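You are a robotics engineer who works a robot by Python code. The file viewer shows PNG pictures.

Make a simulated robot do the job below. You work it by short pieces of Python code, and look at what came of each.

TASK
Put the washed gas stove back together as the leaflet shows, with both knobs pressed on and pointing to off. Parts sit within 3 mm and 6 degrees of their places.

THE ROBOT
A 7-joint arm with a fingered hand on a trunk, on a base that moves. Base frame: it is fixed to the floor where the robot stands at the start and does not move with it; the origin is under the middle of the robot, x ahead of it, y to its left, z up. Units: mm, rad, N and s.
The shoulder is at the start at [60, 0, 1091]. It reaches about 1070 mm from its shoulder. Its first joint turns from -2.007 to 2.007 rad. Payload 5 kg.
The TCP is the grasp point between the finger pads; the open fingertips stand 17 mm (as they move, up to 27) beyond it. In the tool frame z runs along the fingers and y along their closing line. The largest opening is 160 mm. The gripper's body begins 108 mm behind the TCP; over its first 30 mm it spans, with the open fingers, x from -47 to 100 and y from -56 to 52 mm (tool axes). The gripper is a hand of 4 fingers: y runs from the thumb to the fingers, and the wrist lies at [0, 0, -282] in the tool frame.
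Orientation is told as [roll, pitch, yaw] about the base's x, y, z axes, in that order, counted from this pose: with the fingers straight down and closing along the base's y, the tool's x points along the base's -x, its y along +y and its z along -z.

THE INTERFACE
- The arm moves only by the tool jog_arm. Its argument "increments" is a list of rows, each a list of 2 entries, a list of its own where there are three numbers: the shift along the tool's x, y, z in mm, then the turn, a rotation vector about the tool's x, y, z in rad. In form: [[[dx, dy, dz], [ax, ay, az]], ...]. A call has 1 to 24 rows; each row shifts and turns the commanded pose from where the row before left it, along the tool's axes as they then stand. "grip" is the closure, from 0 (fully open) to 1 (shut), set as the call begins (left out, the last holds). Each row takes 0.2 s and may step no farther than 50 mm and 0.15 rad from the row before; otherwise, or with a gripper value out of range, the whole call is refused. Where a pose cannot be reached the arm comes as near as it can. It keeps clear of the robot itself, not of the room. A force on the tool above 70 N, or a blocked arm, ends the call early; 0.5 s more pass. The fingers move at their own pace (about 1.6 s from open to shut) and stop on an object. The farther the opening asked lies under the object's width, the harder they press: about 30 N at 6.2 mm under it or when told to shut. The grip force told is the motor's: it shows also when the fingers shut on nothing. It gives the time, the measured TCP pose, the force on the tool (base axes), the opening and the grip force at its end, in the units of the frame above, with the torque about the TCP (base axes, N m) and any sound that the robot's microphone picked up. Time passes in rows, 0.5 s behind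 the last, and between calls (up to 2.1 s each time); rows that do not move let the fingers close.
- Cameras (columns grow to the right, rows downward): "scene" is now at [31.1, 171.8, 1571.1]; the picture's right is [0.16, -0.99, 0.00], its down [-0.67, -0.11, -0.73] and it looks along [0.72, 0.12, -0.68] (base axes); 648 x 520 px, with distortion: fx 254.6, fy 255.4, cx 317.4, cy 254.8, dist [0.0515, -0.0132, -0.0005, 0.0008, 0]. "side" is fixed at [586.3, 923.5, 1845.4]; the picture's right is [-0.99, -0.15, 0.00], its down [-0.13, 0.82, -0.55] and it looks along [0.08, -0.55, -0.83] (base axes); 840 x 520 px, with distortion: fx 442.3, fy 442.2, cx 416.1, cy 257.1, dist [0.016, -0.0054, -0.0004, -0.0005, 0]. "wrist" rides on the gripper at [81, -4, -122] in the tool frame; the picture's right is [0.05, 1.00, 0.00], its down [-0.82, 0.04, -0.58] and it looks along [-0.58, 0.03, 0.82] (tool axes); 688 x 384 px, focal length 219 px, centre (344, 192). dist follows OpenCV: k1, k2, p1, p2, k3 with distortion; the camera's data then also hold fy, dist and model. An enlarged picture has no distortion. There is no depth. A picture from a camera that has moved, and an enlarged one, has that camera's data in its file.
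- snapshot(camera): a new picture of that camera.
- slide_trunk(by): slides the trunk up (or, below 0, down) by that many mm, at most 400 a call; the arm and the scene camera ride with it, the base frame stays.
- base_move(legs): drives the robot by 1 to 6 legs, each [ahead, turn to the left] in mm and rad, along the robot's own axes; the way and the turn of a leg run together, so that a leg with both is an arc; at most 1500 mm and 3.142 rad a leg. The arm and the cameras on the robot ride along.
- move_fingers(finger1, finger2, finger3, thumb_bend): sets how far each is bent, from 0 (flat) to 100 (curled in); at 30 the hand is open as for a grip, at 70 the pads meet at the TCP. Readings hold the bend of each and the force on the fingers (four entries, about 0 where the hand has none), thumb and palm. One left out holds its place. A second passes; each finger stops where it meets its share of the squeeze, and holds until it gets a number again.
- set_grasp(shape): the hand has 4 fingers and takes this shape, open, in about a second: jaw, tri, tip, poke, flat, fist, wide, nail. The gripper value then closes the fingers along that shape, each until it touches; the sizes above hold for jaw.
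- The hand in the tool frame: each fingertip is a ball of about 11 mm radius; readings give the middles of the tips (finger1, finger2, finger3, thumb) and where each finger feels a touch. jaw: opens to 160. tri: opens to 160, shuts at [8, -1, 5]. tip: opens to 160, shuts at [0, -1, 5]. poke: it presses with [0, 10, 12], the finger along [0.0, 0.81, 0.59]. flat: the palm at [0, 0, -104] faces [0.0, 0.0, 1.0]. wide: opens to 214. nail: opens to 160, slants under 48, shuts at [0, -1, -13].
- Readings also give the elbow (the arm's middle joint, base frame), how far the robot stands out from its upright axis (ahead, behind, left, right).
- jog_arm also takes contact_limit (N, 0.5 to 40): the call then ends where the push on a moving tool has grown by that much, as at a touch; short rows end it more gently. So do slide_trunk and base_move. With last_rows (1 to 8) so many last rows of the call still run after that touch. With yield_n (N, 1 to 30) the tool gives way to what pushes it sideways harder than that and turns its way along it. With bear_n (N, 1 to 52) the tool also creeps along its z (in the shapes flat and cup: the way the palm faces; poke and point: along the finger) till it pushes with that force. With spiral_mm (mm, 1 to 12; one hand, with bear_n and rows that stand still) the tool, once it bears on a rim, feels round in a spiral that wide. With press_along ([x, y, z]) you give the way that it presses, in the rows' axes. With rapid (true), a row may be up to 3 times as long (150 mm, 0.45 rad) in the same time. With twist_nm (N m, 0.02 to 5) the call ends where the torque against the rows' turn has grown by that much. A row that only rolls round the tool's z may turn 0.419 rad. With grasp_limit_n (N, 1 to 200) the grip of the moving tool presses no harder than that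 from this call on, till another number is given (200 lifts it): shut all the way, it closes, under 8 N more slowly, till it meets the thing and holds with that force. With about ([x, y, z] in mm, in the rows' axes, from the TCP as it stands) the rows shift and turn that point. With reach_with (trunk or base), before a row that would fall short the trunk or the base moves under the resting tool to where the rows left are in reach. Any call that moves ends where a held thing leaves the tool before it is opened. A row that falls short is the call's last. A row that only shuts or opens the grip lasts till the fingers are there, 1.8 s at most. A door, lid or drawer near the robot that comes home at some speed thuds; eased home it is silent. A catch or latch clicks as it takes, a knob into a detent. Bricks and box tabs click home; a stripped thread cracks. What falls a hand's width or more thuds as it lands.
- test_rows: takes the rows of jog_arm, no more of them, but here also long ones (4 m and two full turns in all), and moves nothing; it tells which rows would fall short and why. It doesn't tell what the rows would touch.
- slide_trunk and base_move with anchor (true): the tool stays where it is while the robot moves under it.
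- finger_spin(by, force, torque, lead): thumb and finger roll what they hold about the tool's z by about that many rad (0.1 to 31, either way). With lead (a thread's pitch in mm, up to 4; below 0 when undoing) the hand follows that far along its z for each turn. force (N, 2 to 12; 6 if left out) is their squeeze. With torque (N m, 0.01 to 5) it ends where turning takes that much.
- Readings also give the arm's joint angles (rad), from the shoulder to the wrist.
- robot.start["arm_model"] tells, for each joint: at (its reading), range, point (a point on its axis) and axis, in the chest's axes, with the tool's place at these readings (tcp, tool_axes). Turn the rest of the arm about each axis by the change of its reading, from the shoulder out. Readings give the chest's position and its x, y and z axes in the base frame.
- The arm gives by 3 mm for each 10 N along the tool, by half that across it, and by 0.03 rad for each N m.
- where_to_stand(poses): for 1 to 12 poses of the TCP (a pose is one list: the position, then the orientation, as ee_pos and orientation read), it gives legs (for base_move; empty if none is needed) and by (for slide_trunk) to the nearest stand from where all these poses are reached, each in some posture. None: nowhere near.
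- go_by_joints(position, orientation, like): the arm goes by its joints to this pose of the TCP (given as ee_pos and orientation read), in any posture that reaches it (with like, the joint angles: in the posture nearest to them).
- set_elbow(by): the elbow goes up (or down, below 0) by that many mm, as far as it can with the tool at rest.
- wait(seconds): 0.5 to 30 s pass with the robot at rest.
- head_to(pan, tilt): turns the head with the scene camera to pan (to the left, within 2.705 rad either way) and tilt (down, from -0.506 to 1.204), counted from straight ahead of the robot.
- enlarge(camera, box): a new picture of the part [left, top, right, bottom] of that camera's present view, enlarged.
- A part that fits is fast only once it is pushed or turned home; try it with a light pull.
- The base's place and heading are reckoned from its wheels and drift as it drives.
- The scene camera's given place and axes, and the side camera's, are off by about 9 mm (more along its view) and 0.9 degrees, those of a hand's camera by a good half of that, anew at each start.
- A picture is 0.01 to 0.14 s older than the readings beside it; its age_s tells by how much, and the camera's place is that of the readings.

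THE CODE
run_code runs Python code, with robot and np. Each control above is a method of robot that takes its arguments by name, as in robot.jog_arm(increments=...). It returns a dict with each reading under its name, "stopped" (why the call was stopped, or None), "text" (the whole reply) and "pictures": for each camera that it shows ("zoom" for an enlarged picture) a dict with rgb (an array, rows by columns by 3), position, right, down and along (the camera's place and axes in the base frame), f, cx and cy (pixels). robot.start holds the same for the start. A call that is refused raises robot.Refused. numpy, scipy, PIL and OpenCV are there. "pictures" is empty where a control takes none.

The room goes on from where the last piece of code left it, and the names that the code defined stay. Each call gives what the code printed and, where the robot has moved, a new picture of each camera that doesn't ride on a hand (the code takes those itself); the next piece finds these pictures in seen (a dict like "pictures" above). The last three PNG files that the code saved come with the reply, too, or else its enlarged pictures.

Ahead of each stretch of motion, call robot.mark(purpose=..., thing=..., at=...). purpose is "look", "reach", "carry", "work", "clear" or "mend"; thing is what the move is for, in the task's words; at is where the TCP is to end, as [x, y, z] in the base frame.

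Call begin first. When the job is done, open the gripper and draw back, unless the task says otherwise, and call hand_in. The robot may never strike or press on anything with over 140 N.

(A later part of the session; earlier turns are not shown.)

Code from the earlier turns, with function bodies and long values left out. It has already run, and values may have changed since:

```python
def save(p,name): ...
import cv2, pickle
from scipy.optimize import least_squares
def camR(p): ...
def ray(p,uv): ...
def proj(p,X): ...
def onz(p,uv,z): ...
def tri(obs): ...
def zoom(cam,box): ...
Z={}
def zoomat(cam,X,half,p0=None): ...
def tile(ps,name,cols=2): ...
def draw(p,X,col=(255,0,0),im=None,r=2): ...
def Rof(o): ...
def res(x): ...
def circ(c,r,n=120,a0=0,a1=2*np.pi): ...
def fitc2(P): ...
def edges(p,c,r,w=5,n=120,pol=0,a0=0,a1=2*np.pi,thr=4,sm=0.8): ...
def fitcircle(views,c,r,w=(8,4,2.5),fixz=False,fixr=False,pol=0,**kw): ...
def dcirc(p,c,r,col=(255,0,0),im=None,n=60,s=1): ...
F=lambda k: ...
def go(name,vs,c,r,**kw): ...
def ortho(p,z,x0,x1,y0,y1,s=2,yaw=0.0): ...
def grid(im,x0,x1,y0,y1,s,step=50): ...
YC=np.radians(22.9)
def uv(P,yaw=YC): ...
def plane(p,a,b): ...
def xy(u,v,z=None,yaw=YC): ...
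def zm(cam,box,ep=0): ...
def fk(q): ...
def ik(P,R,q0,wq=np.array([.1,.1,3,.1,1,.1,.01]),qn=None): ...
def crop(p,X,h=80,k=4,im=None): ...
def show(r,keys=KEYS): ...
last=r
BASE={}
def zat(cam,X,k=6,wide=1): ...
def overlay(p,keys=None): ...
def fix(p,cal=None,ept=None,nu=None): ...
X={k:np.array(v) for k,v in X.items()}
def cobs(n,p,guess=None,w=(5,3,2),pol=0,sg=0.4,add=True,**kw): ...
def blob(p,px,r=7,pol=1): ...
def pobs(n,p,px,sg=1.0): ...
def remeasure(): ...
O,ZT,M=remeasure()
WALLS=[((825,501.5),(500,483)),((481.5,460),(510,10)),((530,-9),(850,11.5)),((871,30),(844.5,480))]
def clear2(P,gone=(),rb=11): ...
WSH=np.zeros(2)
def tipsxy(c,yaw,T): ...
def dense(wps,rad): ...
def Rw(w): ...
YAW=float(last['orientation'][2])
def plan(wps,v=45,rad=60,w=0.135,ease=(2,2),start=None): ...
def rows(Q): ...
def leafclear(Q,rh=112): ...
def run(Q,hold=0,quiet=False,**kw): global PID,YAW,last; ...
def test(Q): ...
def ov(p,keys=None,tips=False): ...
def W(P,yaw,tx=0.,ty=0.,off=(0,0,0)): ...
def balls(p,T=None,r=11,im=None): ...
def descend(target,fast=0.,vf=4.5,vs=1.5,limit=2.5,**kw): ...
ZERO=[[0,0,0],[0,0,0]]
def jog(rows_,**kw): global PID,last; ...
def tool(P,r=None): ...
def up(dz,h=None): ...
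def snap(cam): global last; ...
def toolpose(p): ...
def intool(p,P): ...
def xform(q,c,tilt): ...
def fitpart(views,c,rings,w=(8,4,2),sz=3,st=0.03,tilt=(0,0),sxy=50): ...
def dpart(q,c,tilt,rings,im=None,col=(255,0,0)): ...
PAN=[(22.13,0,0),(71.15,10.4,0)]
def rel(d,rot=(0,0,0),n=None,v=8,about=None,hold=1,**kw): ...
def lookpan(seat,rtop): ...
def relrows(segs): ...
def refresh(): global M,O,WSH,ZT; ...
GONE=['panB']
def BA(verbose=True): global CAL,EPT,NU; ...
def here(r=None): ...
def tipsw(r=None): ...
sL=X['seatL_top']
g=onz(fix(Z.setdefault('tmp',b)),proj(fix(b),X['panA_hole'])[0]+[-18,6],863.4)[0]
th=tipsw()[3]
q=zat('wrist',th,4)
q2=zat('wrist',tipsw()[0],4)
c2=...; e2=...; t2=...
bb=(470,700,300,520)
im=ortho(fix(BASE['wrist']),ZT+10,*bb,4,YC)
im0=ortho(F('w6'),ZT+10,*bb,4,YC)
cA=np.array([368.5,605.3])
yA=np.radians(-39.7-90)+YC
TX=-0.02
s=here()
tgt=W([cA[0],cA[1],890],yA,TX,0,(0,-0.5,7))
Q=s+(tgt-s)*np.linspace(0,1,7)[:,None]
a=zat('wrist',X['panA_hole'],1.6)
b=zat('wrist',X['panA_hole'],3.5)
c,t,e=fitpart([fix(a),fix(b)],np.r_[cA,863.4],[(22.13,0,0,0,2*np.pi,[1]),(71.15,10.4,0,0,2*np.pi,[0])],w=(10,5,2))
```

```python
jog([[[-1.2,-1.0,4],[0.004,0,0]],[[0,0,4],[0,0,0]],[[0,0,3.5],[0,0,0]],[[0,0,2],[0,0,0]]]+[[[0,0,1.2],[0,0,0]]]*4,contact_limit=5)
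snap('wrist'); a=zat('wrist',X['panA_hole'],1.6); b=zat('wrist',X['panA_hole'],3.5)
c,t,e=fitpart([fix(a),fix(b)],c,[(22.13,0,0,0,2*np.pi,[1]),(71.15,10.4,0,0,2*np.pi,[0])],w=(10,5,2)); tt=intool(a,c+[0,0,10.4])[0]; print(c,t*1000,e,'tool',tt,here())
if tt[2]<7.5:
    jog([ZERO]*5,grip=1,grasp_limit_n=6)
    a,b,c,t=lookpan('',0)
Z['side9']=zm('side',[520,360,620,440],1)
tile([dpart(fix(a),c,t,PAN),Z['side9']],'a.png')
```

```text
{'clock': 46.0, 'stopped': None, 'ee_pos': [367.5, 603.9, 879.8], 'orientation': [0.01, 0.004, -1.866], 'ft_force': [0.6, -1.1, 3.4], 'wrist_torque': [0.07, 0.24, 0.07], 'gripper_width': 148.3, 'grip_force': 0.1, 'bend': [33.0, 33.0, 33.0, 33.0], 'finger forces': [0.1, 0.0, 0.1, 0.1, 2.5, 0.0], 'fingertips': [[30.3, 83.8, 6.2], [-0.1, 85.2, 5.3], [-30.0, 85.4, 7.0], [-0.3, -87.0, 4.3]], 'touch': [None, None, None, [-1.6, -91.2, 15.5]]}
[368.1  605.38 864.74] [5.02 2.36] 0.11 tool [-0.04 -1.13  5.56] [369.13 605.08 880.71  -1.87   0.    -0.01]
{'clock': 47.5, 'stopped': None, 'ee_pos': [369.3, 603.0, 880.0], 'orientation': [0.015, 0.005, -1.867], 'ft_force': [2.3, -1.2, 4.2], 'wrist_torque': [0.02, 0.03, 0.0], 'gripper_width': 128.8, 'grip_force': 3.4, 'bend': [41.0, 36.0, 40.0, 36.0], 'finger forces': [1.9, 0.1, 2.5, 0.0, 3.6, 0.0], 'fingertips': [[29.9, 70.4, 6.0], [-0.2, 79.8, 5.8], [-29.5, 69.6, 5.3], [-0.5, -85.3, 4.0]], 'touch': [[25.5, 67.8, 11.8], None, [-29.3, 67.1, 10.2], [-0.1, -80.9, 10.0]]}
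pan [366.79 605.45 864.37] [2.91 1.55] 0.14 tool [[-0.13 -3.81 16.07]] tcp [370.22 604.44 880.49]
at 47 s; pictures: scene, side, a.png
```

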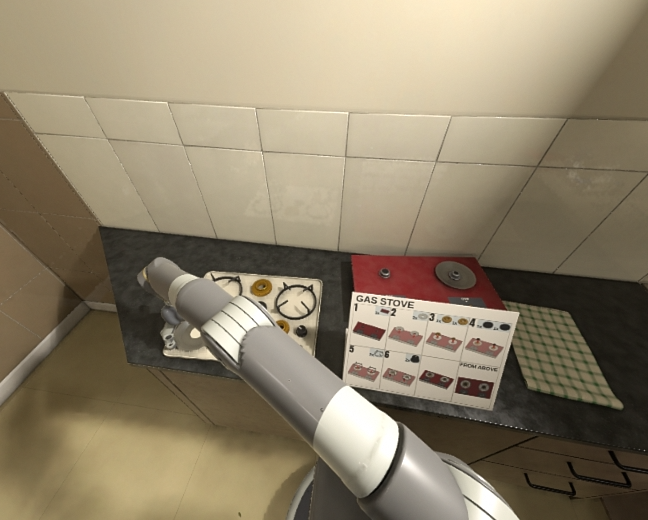

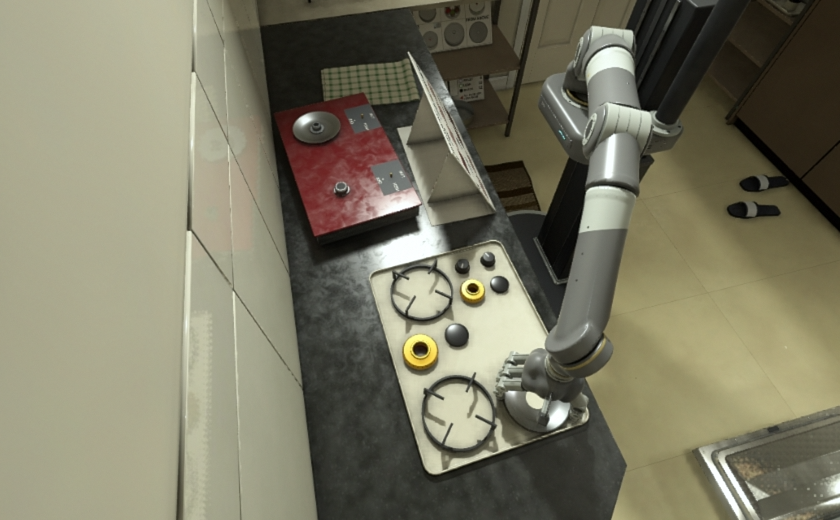

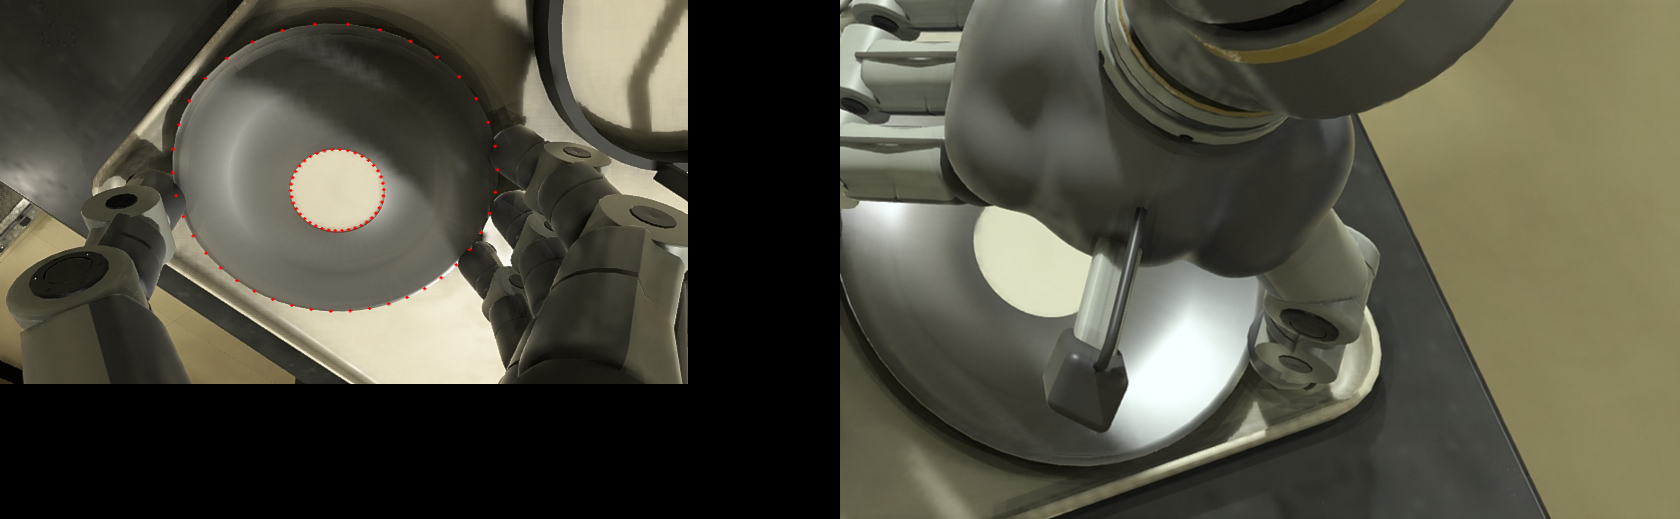

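```python
jog([ZERO]*4+relrows([([0,0,3],3),([0,0,9],3)])+[ZERO])
a,b,c,t=lookpan('',0); print(last['chest axes'])
tile([dpart(fix(a),c,t,PAN)],'a.png',1)
```

```text
{'clock': 49.9, 'stopped': None, 'ee_pos': [367.8, 605.0, 889.7], 'orientation': [0.016, 0.005, -1.867], 'ft_force': [-0.5, -0.3, -0.5], 'wrist_torque': [0.01, 0.0, 0.01], 'gripper_width': 127.4, 'grip_force': 6.1, 'bend': [40.0, 37.0, 40.0, 37.0], 'finger forces': [3.3, 0.9, 3.2, 0.0, 7.1, 0.1], 'fingertips': [[29.9, 70.4, 6.0], [0.6, 77.2, 6.4], [-29.9, 70.8, 6.5], [-0.1, -81.7, 3.8]], 'touch': [[26.2, 63.3, 6.3], [0.1, 67.0, 6.9], [-25.8, 63.3, 7.0], [-0.5, -71.8, 4.3]]}
pan [367.77 606.23 874.15] [4.27 2.43] 0.09 tool [[-0.11 -2.29 16.4 ]] tcp [369.72 605.67 890.59]
[[0.9211, 0.3892, 0.0], [-0.3892, 0.9211, -0.0003], [-0.0001, 0.0003, 1.0]]
at 50 s; pictures: scene, side, a.png
```

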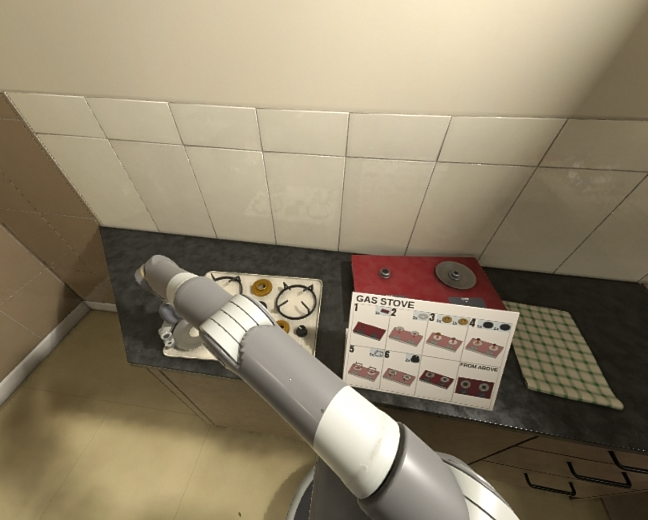

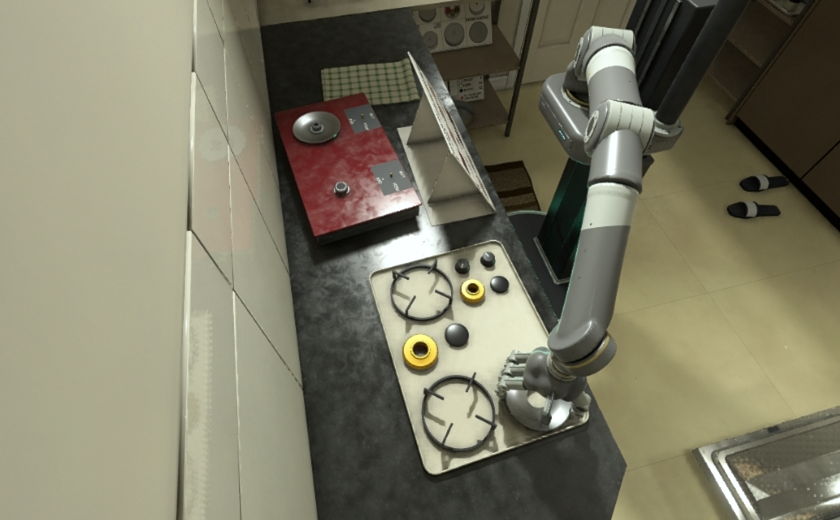

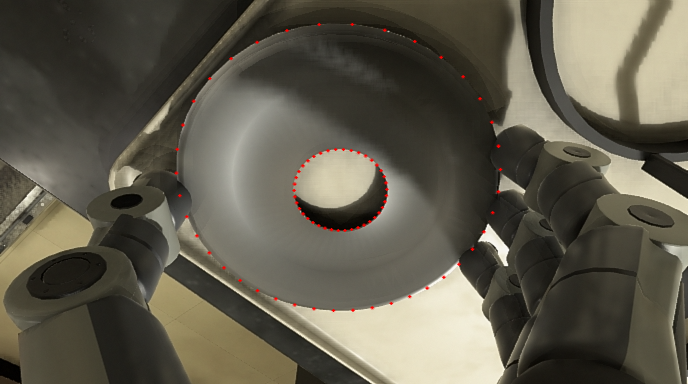

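```python
OFF=np.array([-0.1,-2.3,16.4]); yA=here()[3]; TX=-0.017
wps=[up(80),W(xy(790,70,985),yA,TX,0,OFF),W([sL[0],sL[1],990],yA,TX,0,OFF),W([sL[0],sL[1],955],yA,TX,0,OFF)]
Q=plan(wps,v=44,rad=[60,200,35],ease=(5,3)); test(Q)
robot.mark(purpose='carry',thing='drip pan',at=[918,135,944])
run(Q,hold=1); print(last.get('touch'),last['chest axes'])
a,b,c,t=lookpan('',0)
tile([dpart(fix(a),c,t,PAN),ov(b)],'a.png')
```

```text
23 rows; leaflet clearance 95.5 | every row is in reach
{'clock': 54.8, 'stopped': None, 'ee_pos': [916.9, 132.2, 970.2], 'orientation': [0.014, -0.006, -1.865], 'ft_force': [-0.9, -0.4, -0.4], 'wrist_torque': [-0.02, 0.03, 0.02], 'gripper_width': 127.4, 'grip_force': 6.3, 'bend': [40.0, 37.0, 40.0, 37.0], 'finger forces': [3.4, 0.7, 3.2, 0.1, 6.9, 0.0], 'fingertips': [[29.9, 70.4, 6.0], [0.6, 77.2, 6.4], [-29.9, 70.8, 6.5], [-0.1, -81.7, 3.8]], 'joint angles': [-0.103, 0.913, -0.138, 1.203, -0.218, 1.206, 0.323], 'elbow': [579.5, 5.4, 1418.4], 'robot x, y, heading': [229.5, -170.4, 0.399], 'chest position': [232.4, -171.0, 1213.9]}
err [-2.78 -2.61 -1.24] [-0.1 -4.9  4.6] mrad
[[26.1, 62.4, 7.1], [0.3, 66.2, 7.3], [-25.0, 63.6, 6.8], [0.0, -71.8, 5.0]] [[0.9211, 0.3893, -0.0003], [-0.3893, 0.9211, -0.0001], [0.0002, 0.0002, 1.0]]
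pan [916.03 134.86 954.24] [-0.3  -4.21] 0.09 tool [[ 0.17 -2.07 16.54]] tcp [917.77 134.19 970.81]
at 55 s; pictures: scene, side, a.png
```

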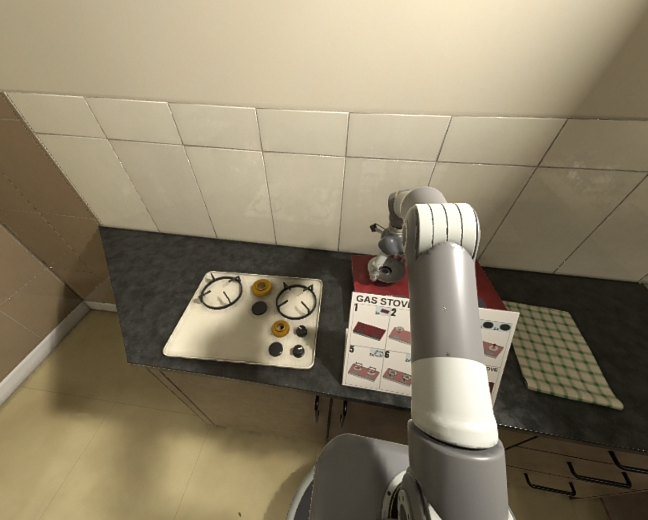

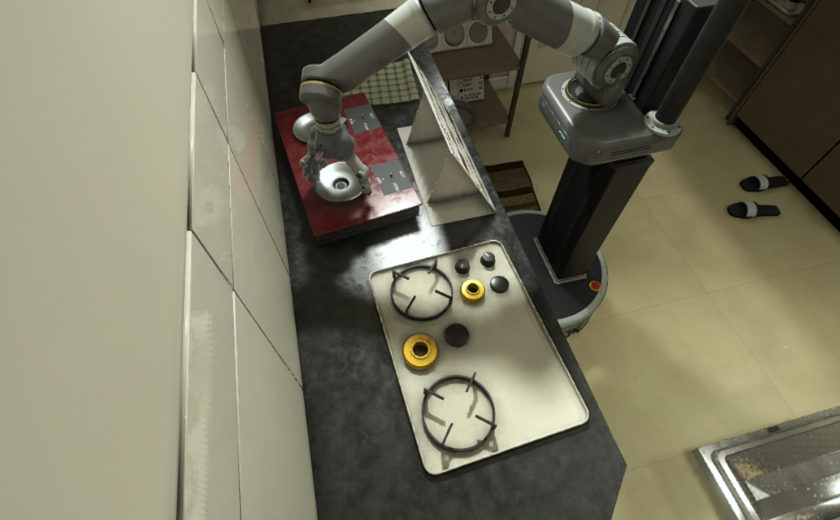

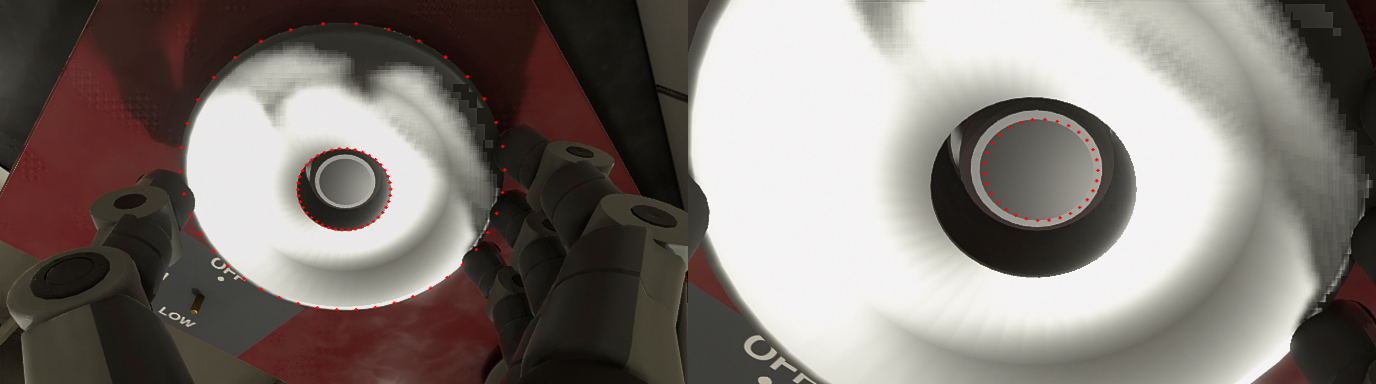

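```python
cs,rs,es,_=fitcircle([fix(b)],X['seatL_top'],15.0,fixz=True,pol=-1,w=(6,3,2)); print(cs,2*rs,es,cs-c)
d=cs-c
rel([d[0],d[1],-19.5],[0,0.003,0],about=OFF,v=5,contact_limit=3)
a,b,c,t=lookpan('',0)
cs,rs,es,_=fitcircle([fix(b)],X['seatL_top'],rs,fixz=True,pol=-1,w=(6,3,2)); print('wrist',cs,2*rs,es,cs-c)
snap('scene'); Z['s9']=zat('scene',X['seatL_top']); Z['side9']=zm('side',[272,145,412,232],1)
vs=[F('side9'),F('s9')]
cS,rS,eS,_=fitcircle(vs,X['seatL_top'],12.9,pol=1,w=(2,1.5)); print('seat',cS,rS,eS)
cP,tP,eP=fitpart(vs,c,[(22.3,0,1),(71.7,10.4,0)],w=(5,3,2),st=0.005); print('pan',cP,tP,eP,'seat-pan',cS-cP)
tile([dcirc(fix(b),cs,rs,(0,255,0),dpart(fix(b),c,t,PAN)),crop(dict(vs[0],rgb=dpart(vs[0],cP,tP,PAN)),cP,160,2),crop(dict(vs[1],rgb=dpart(vs[1],cP,tP,PAN)),cP,160,2)],'a.png')
```

```text
[916.76 135.68 946.47] 29.748354839288666 0.017501382820923617 [ 0.73  0.82 -7.77]
{'clock': 56.0, 'stopped': None, 'ee_pos': [917.6, 132.8, 951.2], 'orientation': [0.014, -0.005, -1.865], 'ft_force': [-1.3, -0.9, -0.4], 'wrist_torque': [0.01, -0.01, 0.0], 'gripper_width': 127.4, 'grip_force': 6.2, 'bend': [40.0, 37.0, 40.0, 37.0], 'finger forces': [3.4, 0.8, 3.2, 0.0, 6.8, 0.1], 'fingertips': [[29.9, 70.4, 6.0], [0.6, 77.2, 6.4], [-29.9, 70.8, 6.5], [-0.1, -81.7, 3.8]], 'touch': [[25.9, 63.1, 6.5], [0.0, 66.6, 7.4], [-26.2, 63.1, 7.2], [0.3, -71.9, 5.2]]}
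pan [915.69 135.25 934.75] [-4.26 -4.81] 0.09 tool [[ 0.17 -2.09 16.69]] tcp [917.45 134.62 951.47]
wrist [915.9  134.4  946.47] 29.892064807130854 0.020984507800219987 [ 0.2  -0.85 11.72]
seat [917.57 135.44 946.66] 12.888107852540937 0.13187133527730133
pan [917.36 135.3  933.58] [-0.   -0.02] 0.3 seat-pan [ 0.21  0.14 13.08]
at 56 s; pictures: scene, side, a.png
```

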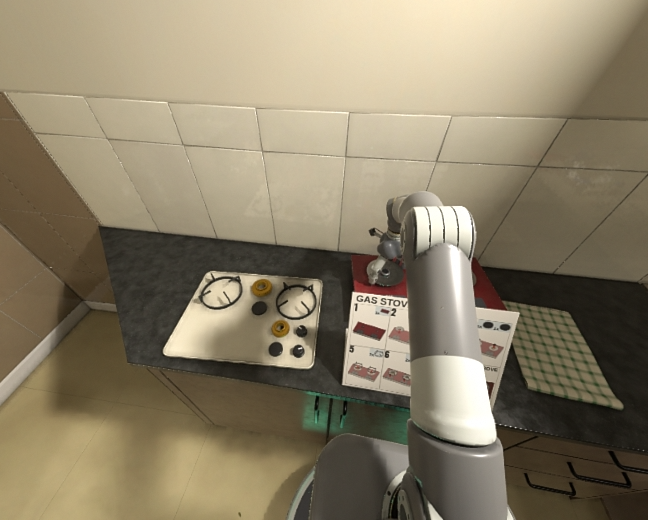

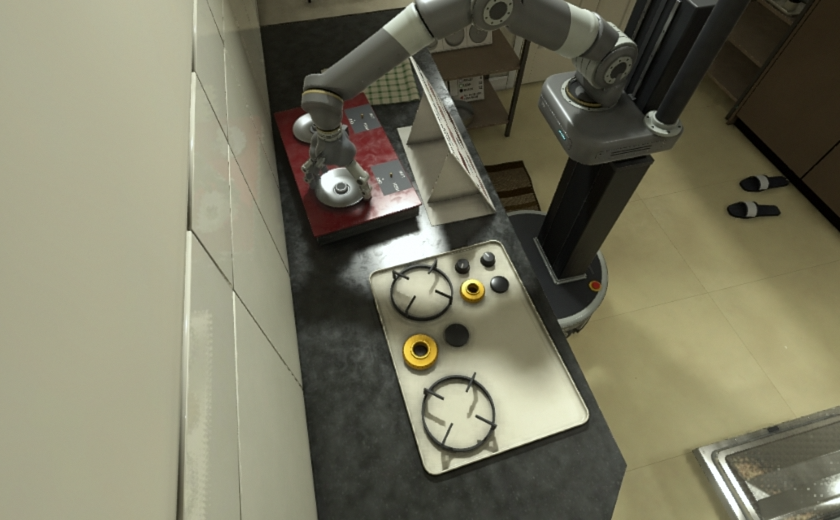

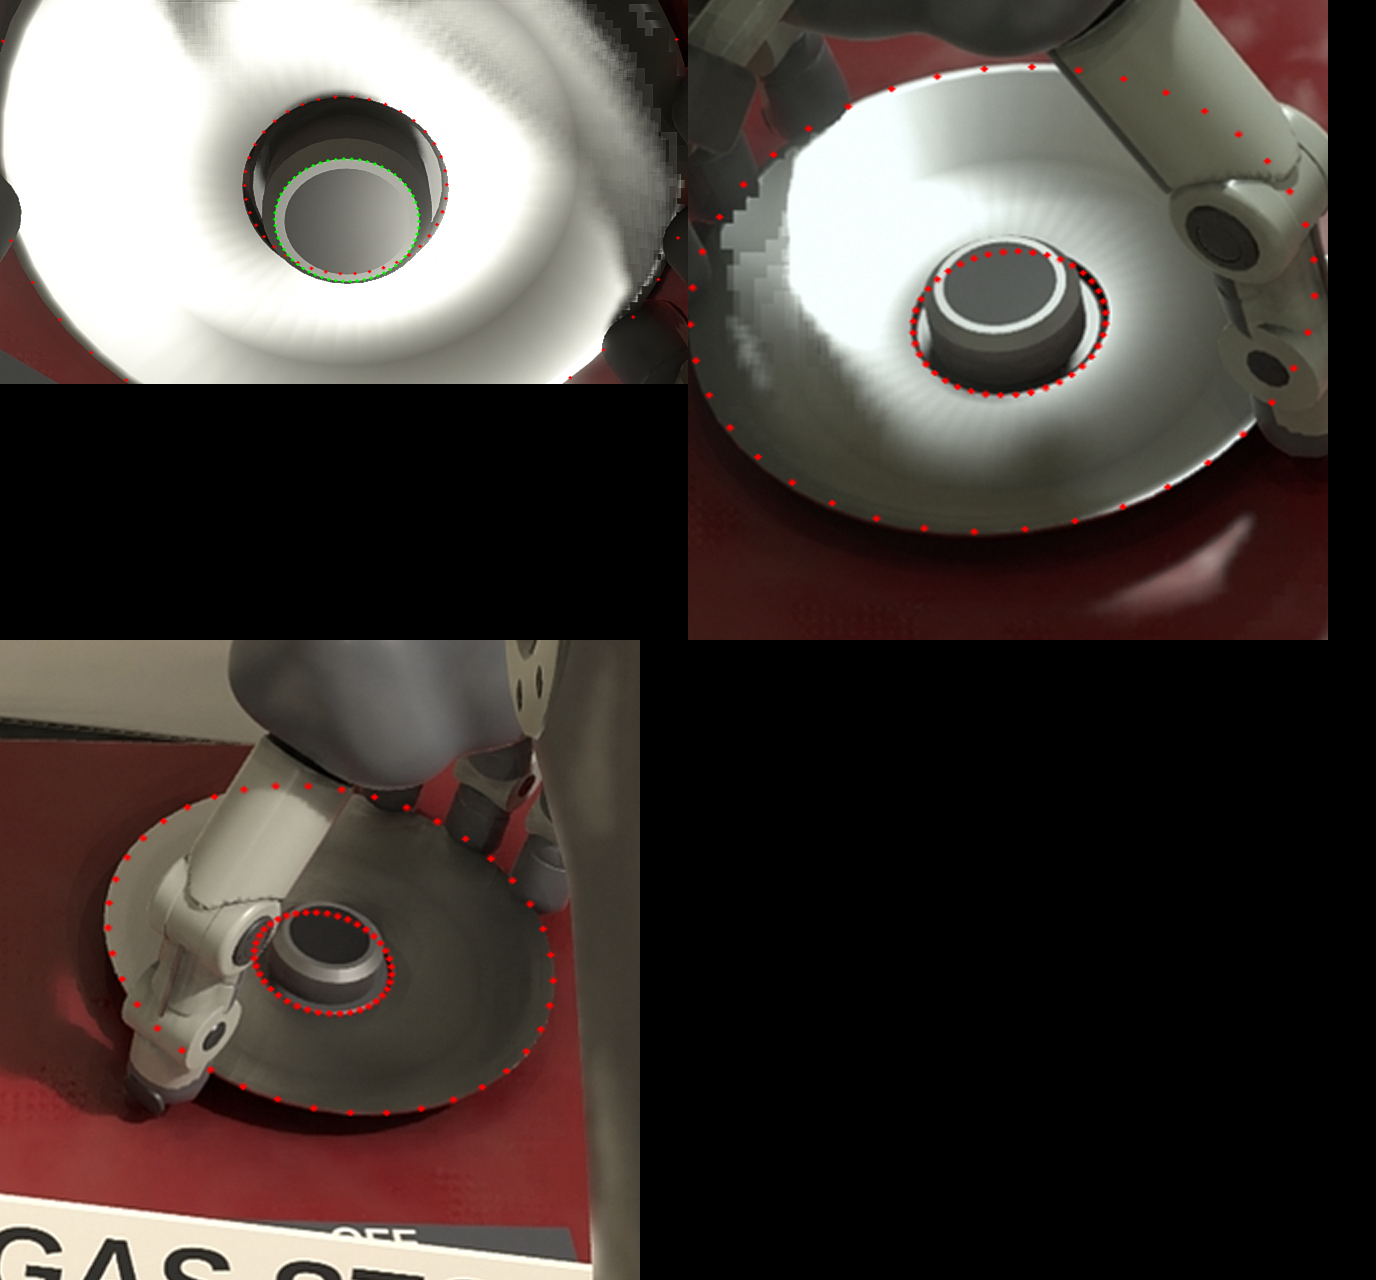

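```python
jog(relrows([([0.2,-0.1,-1.5],1),([0,0,-7.5],5)]),contact_limit=3)
a,b,c,t=lookpan('',0)
Z['side9']=zm('side',[272,145,412,232],1)
tile([b,crop(F('side9'),X['seatL_top'],160,2)],'a.png')
refresh(); GONE=['panA','panB']
for nm,R_ in(('burnL',42.5),('burnS',32)):
    yy=R_+11+4
    print(nm,[(ph,min(v for k,v in clear2(tipsxy(O[nm][0],np.radians(ph-90)+YC,[[30,yy],[0,yy],[-30,yy],[0,-yy]]),GONE+[nm]))) for ph in range(-180,180,10)])
```

```text
{'clock': 57.8, 'stopped': "stopped in row 6: the force on the tool changed by as much as was asked; the commanded pose now lies on the row's line, as far along as the tool got", 'ee_pos': [918.8, 134.0, 945.1], 'orientation': [0.014, -0.005, -1.865], 'ft_force': [0.8, -0.1, 0.5], 'wrist_torque': [0.01, 0.0, 0.02], 'gripper_width': 127.0, 'grip_force': 6.2, 'bend': [40.0, 37.0, 40.0, 37.0], 'finger forces': [3.7, 0.9, 3.2, 0.1, 7.4, 0.1], 'fingertips': [[29.9, 70.4, 6.0], [0.6, 77.2, 6.4], [-29.9, 70.8, 6.5], [-0.1, -81.7, 3.8]], 'touch': [[27.0, 62.8, 6.9], [-0.6, 67.2, 6.7], [-25.3, 62.5, 7.2], [0.6, -73.1, 5.1]]}
pan [916.19 134.34 924.98] [-44.73 -13.96] 0.19 tool [[-0.83 -2.66 20.01]] tcp [918.71 134.5  945.03]
burnL [(-180, -7.2), (-170, -6.9), (-160, -4.9), (-150, -6.2), (-140, -8.9), (-130, -5.9), (-120, 1.5), (-110, 11.4), (-100, 11.3), (-90, 6.1), (-80, 3.8), (-70, 4.8), (-60, -2.4), (-50, -8.2), (-40, -12.2), (-30, -14.3), (-20, -14.5), (-10, -12.7), (0, -8.9), (10, -10.4), (20, -13.5), (30, -14.6), (40, -13.8), (50, -11.1), (60, -6.5), (70, -0.1), (80, 1.8), (90, 3.7), (100, 8.6), (110, 9.3), (120, 5.3), (130, 2.2), (140, 2.3), (150, -3.0), (160, -8.3), (170, -8.1)]
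burnS [(-180, -8.3), (-170, -7.3), (-160, -10.5), (-150, -16.2), (-140, -16.3), (-130, -10.8), (-120, -8.9), (-110, -5.3), (-100, 2.0), (-90, -0.1), (-80, -3.5), (-70, -10.7), (-60, -16.0), (-50, -18.7), (-40, -18.5), (-30, -15.3), (-20, -9.7), (-10, -10.1), (0, -13.6), (10, -17.7), (20, -19.0), (30, -17.3), (40, -12.9), (50, -6.2), (60, 1.9), (70, 7.3), (80, 2.1), (90, -0.1), (100, 1.2), (110, 5.6), (120, 2.5), (130, -6.5), (140, -13.9), (150, -17.1), (160, -14.1), (170, -10.1)]
at 58 s; pictures: scene, side, a.png
```

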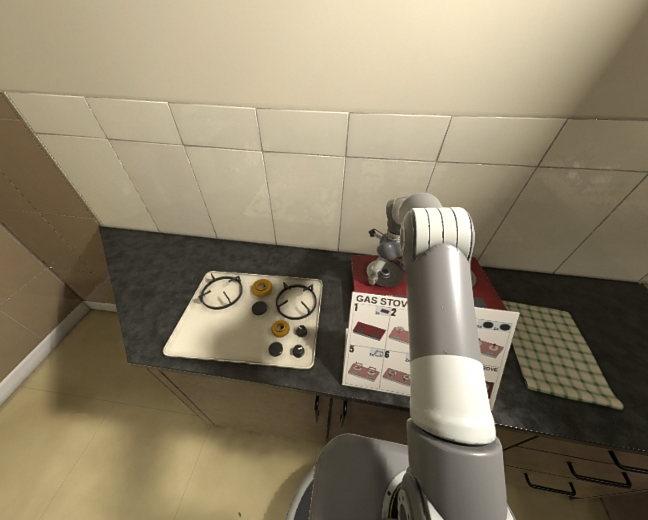

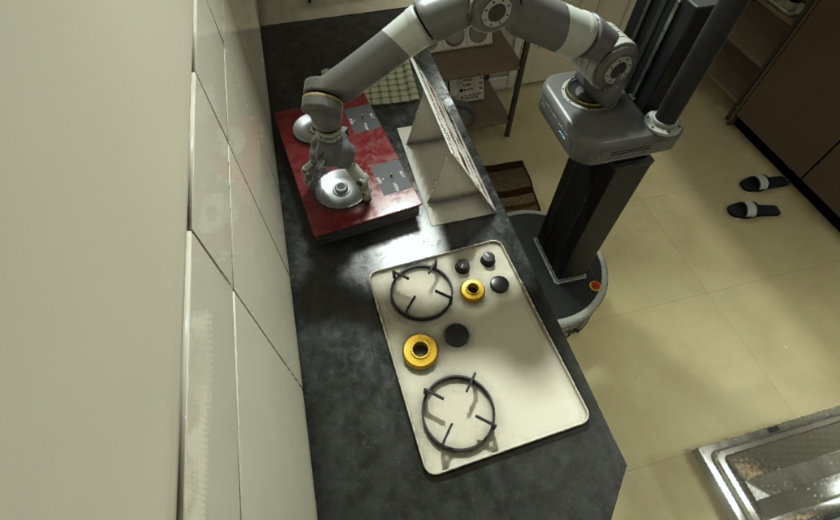

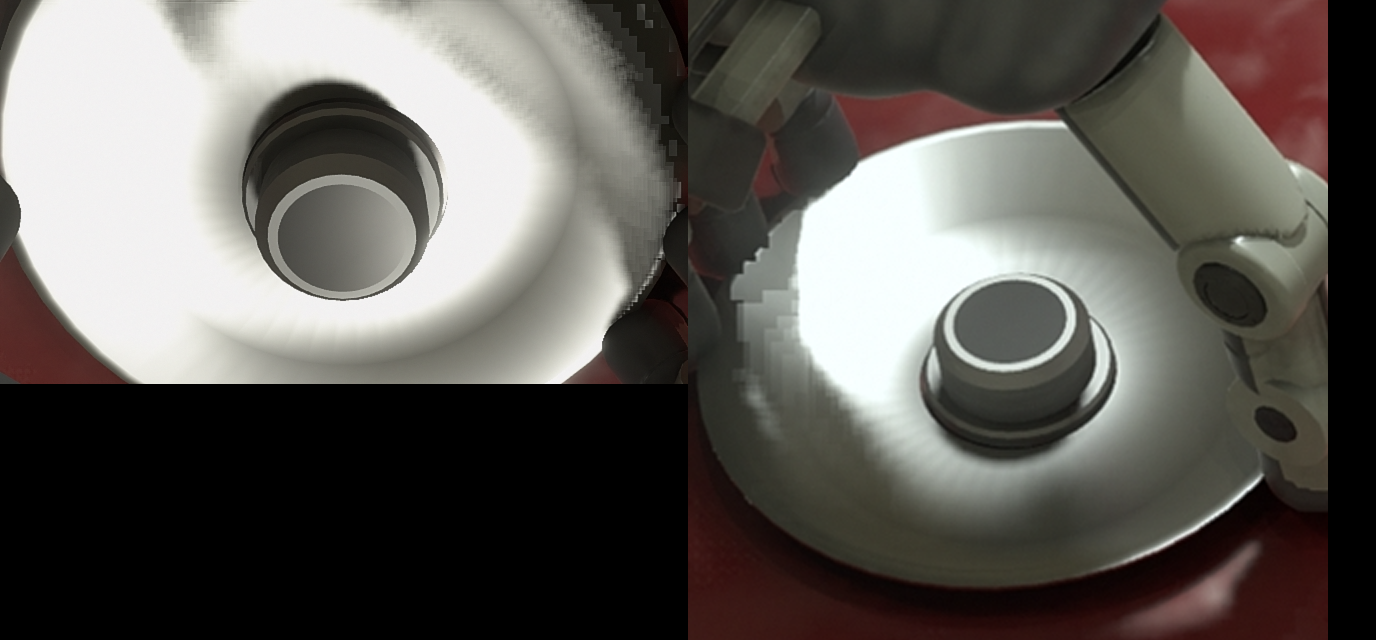

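```python
cB=X['burnL_in']; cS_=X['burnS_in']
snap('scene'); Z['s10']=zat('scene',cB+[-30,-80,0])
ims=[]
for v,cc_,h,k in[('scene_burnL',cB,90,4),('w_tray1',cB,90,4),('s10',cB,90,4),('w2_gr',cS_,90,4),('w1_knob',cS_,120,3),('w4',cS_,60,6)]:
    q=crop(F(v),cc_-[0,0,10],h,k); g=q['rgb'].astype(float); q['rgb']=(255*(g/255)**0.7).astype(np.uint8); ims.append(q)
tile(ims,'a.png',3)
print(ZT,cB,cS_)
```

```text
862.7066272467691 [635.69 541.9  886.51] [530.33 362.63 886.51]
at 58 s; pictures: none, as the robot has not moved
```

View /workdir/runs/start0/a.png

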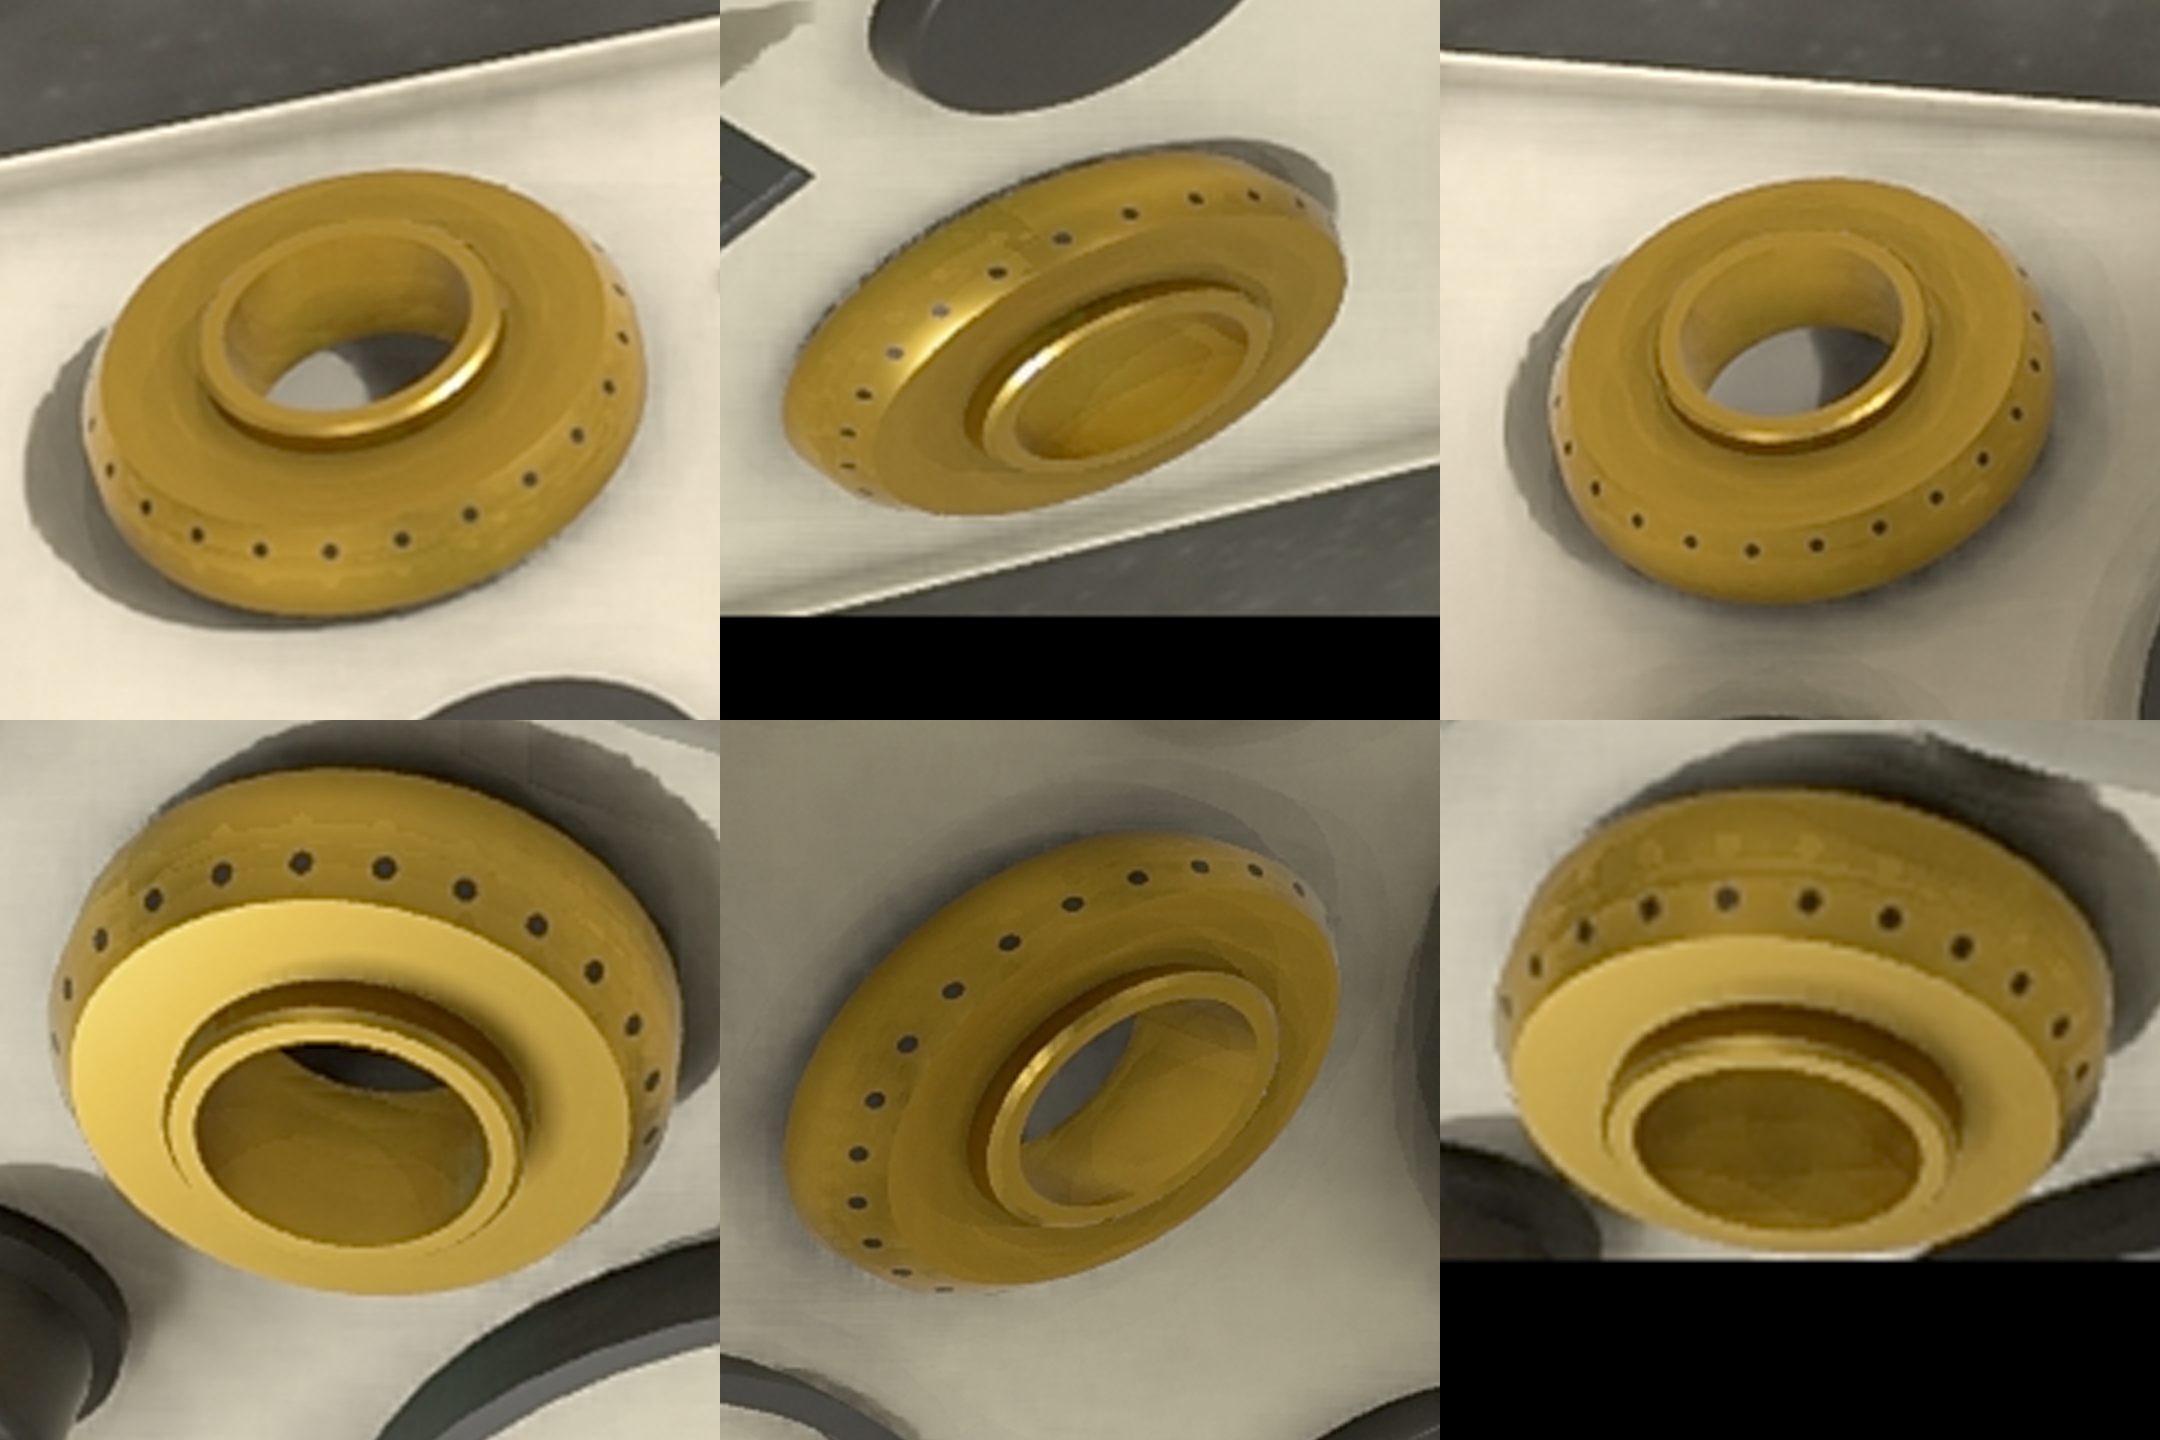

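```python
q=crop(F('w2_gr'),cS_-[0,0,10],90,4)
cb,rb,eb,_=fitcircle([q],cS_,14.5,fixz=True,w=(12,6,3)); print('bore',cb,2*rb,eb)
def coax(q,c,px,z0):
    f=lambda x:np.linalg.norm(onz(q,px,x[1])[:,:2]-c[:2],axis=1)-x[0]
    s=least_squares(f,[30,z0]); return s.x[0].round(2),(s.x[1]-ZT).round(2),np.abs(s.fun).max().round(2)
o=np.array([0,720])
print('shoulder',coax(q,cb,np.array([(72,1085),(130,960),(220,912),(330,898),(450,922),(560,990),(628,1120),(560,1240),(370,1295),(180,1240)])-o,880))
holes=np.array([(68,989),(101,939),(153,900),(222,874),(301,862),(385,867),(465,889),(537,925),(594,971),(633,1024),(652,1081),(651,1136)])-o
print('holes',coax(q,cb,holes,875))
print('collar foot',coax(q,cb,np.array([(180,1055),(230,1005),(330,980),(430,1000),(500,1050),(526,1110)])-o,880))
print('outer silhouette',coax(q,cb,np.array([(75,910),(140,830),(230,783),(340,767),(460,785),(570,840),(650,920)])-o,868))
ims=[]
for prof in([(32,2),(32,6)],[(31.5,7),(28,17)],[(31.8,9),(30,12)]):
    im=None
    for (r_,z_),col in zip(prof,[(255,0,0),(0,0,255)]): im=dcirc(q,[cb[0],cb[1],ZT+z_],r_,col,im,n=90)
    ims.append(im)
tile(ims,'a.png',3)
```

```text
bore [529.17 362.99 886.51] 28.981772257583604 0.033878016593505755
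shoulder (np.float64(27.67), np.float64(18.61), np.float64(0.56))
holes (np.float64(30.05), np.float64(15.92), np.float64(0.11))
collar foot (np.float64(17.59), np.float64(18.65), np.float64(0.21))
outer silhouette (np.float64(32.11), np.float64(4.09), np.float64(0.22))
at 58 s; pictures: none, as the robot has not moved
```

View /workdir/runs/start0/a.png

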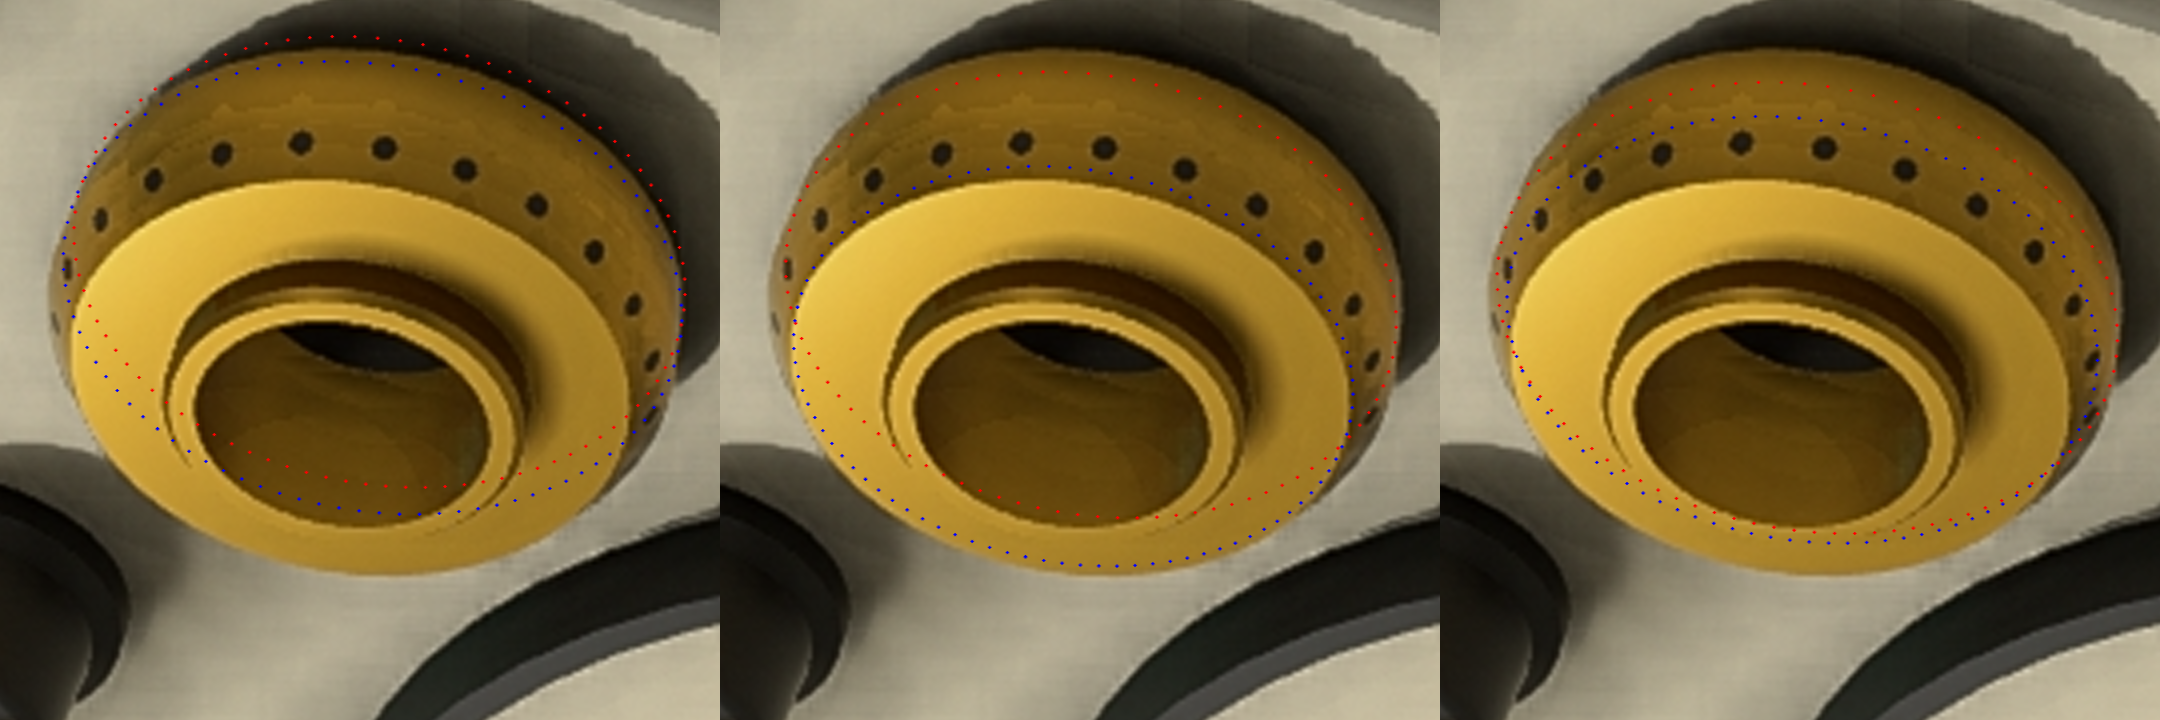

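```python
def release(grip,lift=28,still=3):
    return jog([ZERO]*still+relrows([([0,0,lift*0.25],1),([0,0,lift*0.75],2)]),grip=grip)
robot.mark(purpose='clear',thing='drip pan',at=up(28)[:3].round().tolist())
release(0.03)
yL=np.radians(106-90)+YC; TX=-0.02; cB=X['burnL_in']
wps=[up(45),W(xy(820,60,1010),(YAW+yL)/2+0.2,TX),W([cB[0],cB[1],985],yL,TX),W([cB[0],cB[1],922],yL,TX,0,(0,-1,7))]
Q=plan(wps,v=45,rad=[40,150,50],ease=(1,3)); test(Q)
print(robot.test_rows(increments=rows(np.array([here(),wps[-1],W([cB[0],cB[1],868],yL,TX,0,(0,-1,7))])))['text'])
robot.mark(purpose='reach',thing='big burner',at=[636,542,880])
run(Q,grip=0.41,hold=1)
snap('wrist'); a=zat('wrist',cB,1.5); b=zat('wrist',cB,3.5)
Z['side9']=zm('side',[272,145,412,232],1)
tile([balls(a),ov(b),Z['side9']],'a.png')
```

```text
{'clock': 60.3, 'stopped': None, 'ee_pos': [918.9, 134.1, 973.0], 'orientation': [0.016, -0.005, -1.865], 'ft_force': [0.0, -0.3, 0.5], 'wrist_torque': [-0.03, 0.02, 0.02], 'gripper_width': 155.0, 'grip_force': 0.1, 'bend': [31.0, 31.0, 31.0, 31.0], 'finger forces': [0.0, 0.0, 0.0, 0.0, 0.1, 0.0], 'fingertips': [[30.2, 87.9, 6.0], [0.2, 87.7, 6.2], [-31.0, 89.0, 6.5], [0.6, -90.7, 3.3]]}
22 rows; leaflet clearance 112.1 | every row is in reach
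every row is in reach
fingertips at the last pose, as now bent (base frame): [[556.0, 592.0, 873.0], [580.0, 611.0, 873.0], [602.0, 630.0, 873.0], [692.0, 471.0, 870.0]]
{'clock': 65.2, 'stopped': None, 'ee_pos': [633.9, 542.7, 931.0], 'orientation': [0.024, 0.004, 0.681], 'ft_force': [-0.8, -0.4, -0.3], 'wrist_torque': [0.0, 0.02, 0.01], 'gripper_width': 93.6, 'grip_force': 0.2, 'bend': [47.0, 47.0, 47.0, 47.0], 'finger forces': [0.0, 0.0, 0.0, 0.0, 0.0, 0.1], 'fingertips': [[30.5, 57.8, 6.1], [-0.3, 56.7, 6.9], [-29.4, 58.2, 6.8], [-0.9, -59.8, 4.1]], 'joint angles': [-0.609, 1.299, 0.318, 0.567, -0.744, 1.538, -1.525], 'elbow': [481.1, 182.8, 1283.4], 'robot x, y, heading': [229.5, -170.4, 0.399], 'chest position': [232.1, -171.2, 1213.9]}
err [-1.25  0.13  1.98] [2.1 0.6 5.7] mrad
at 65 s; pictures: scene, side, a.png
```

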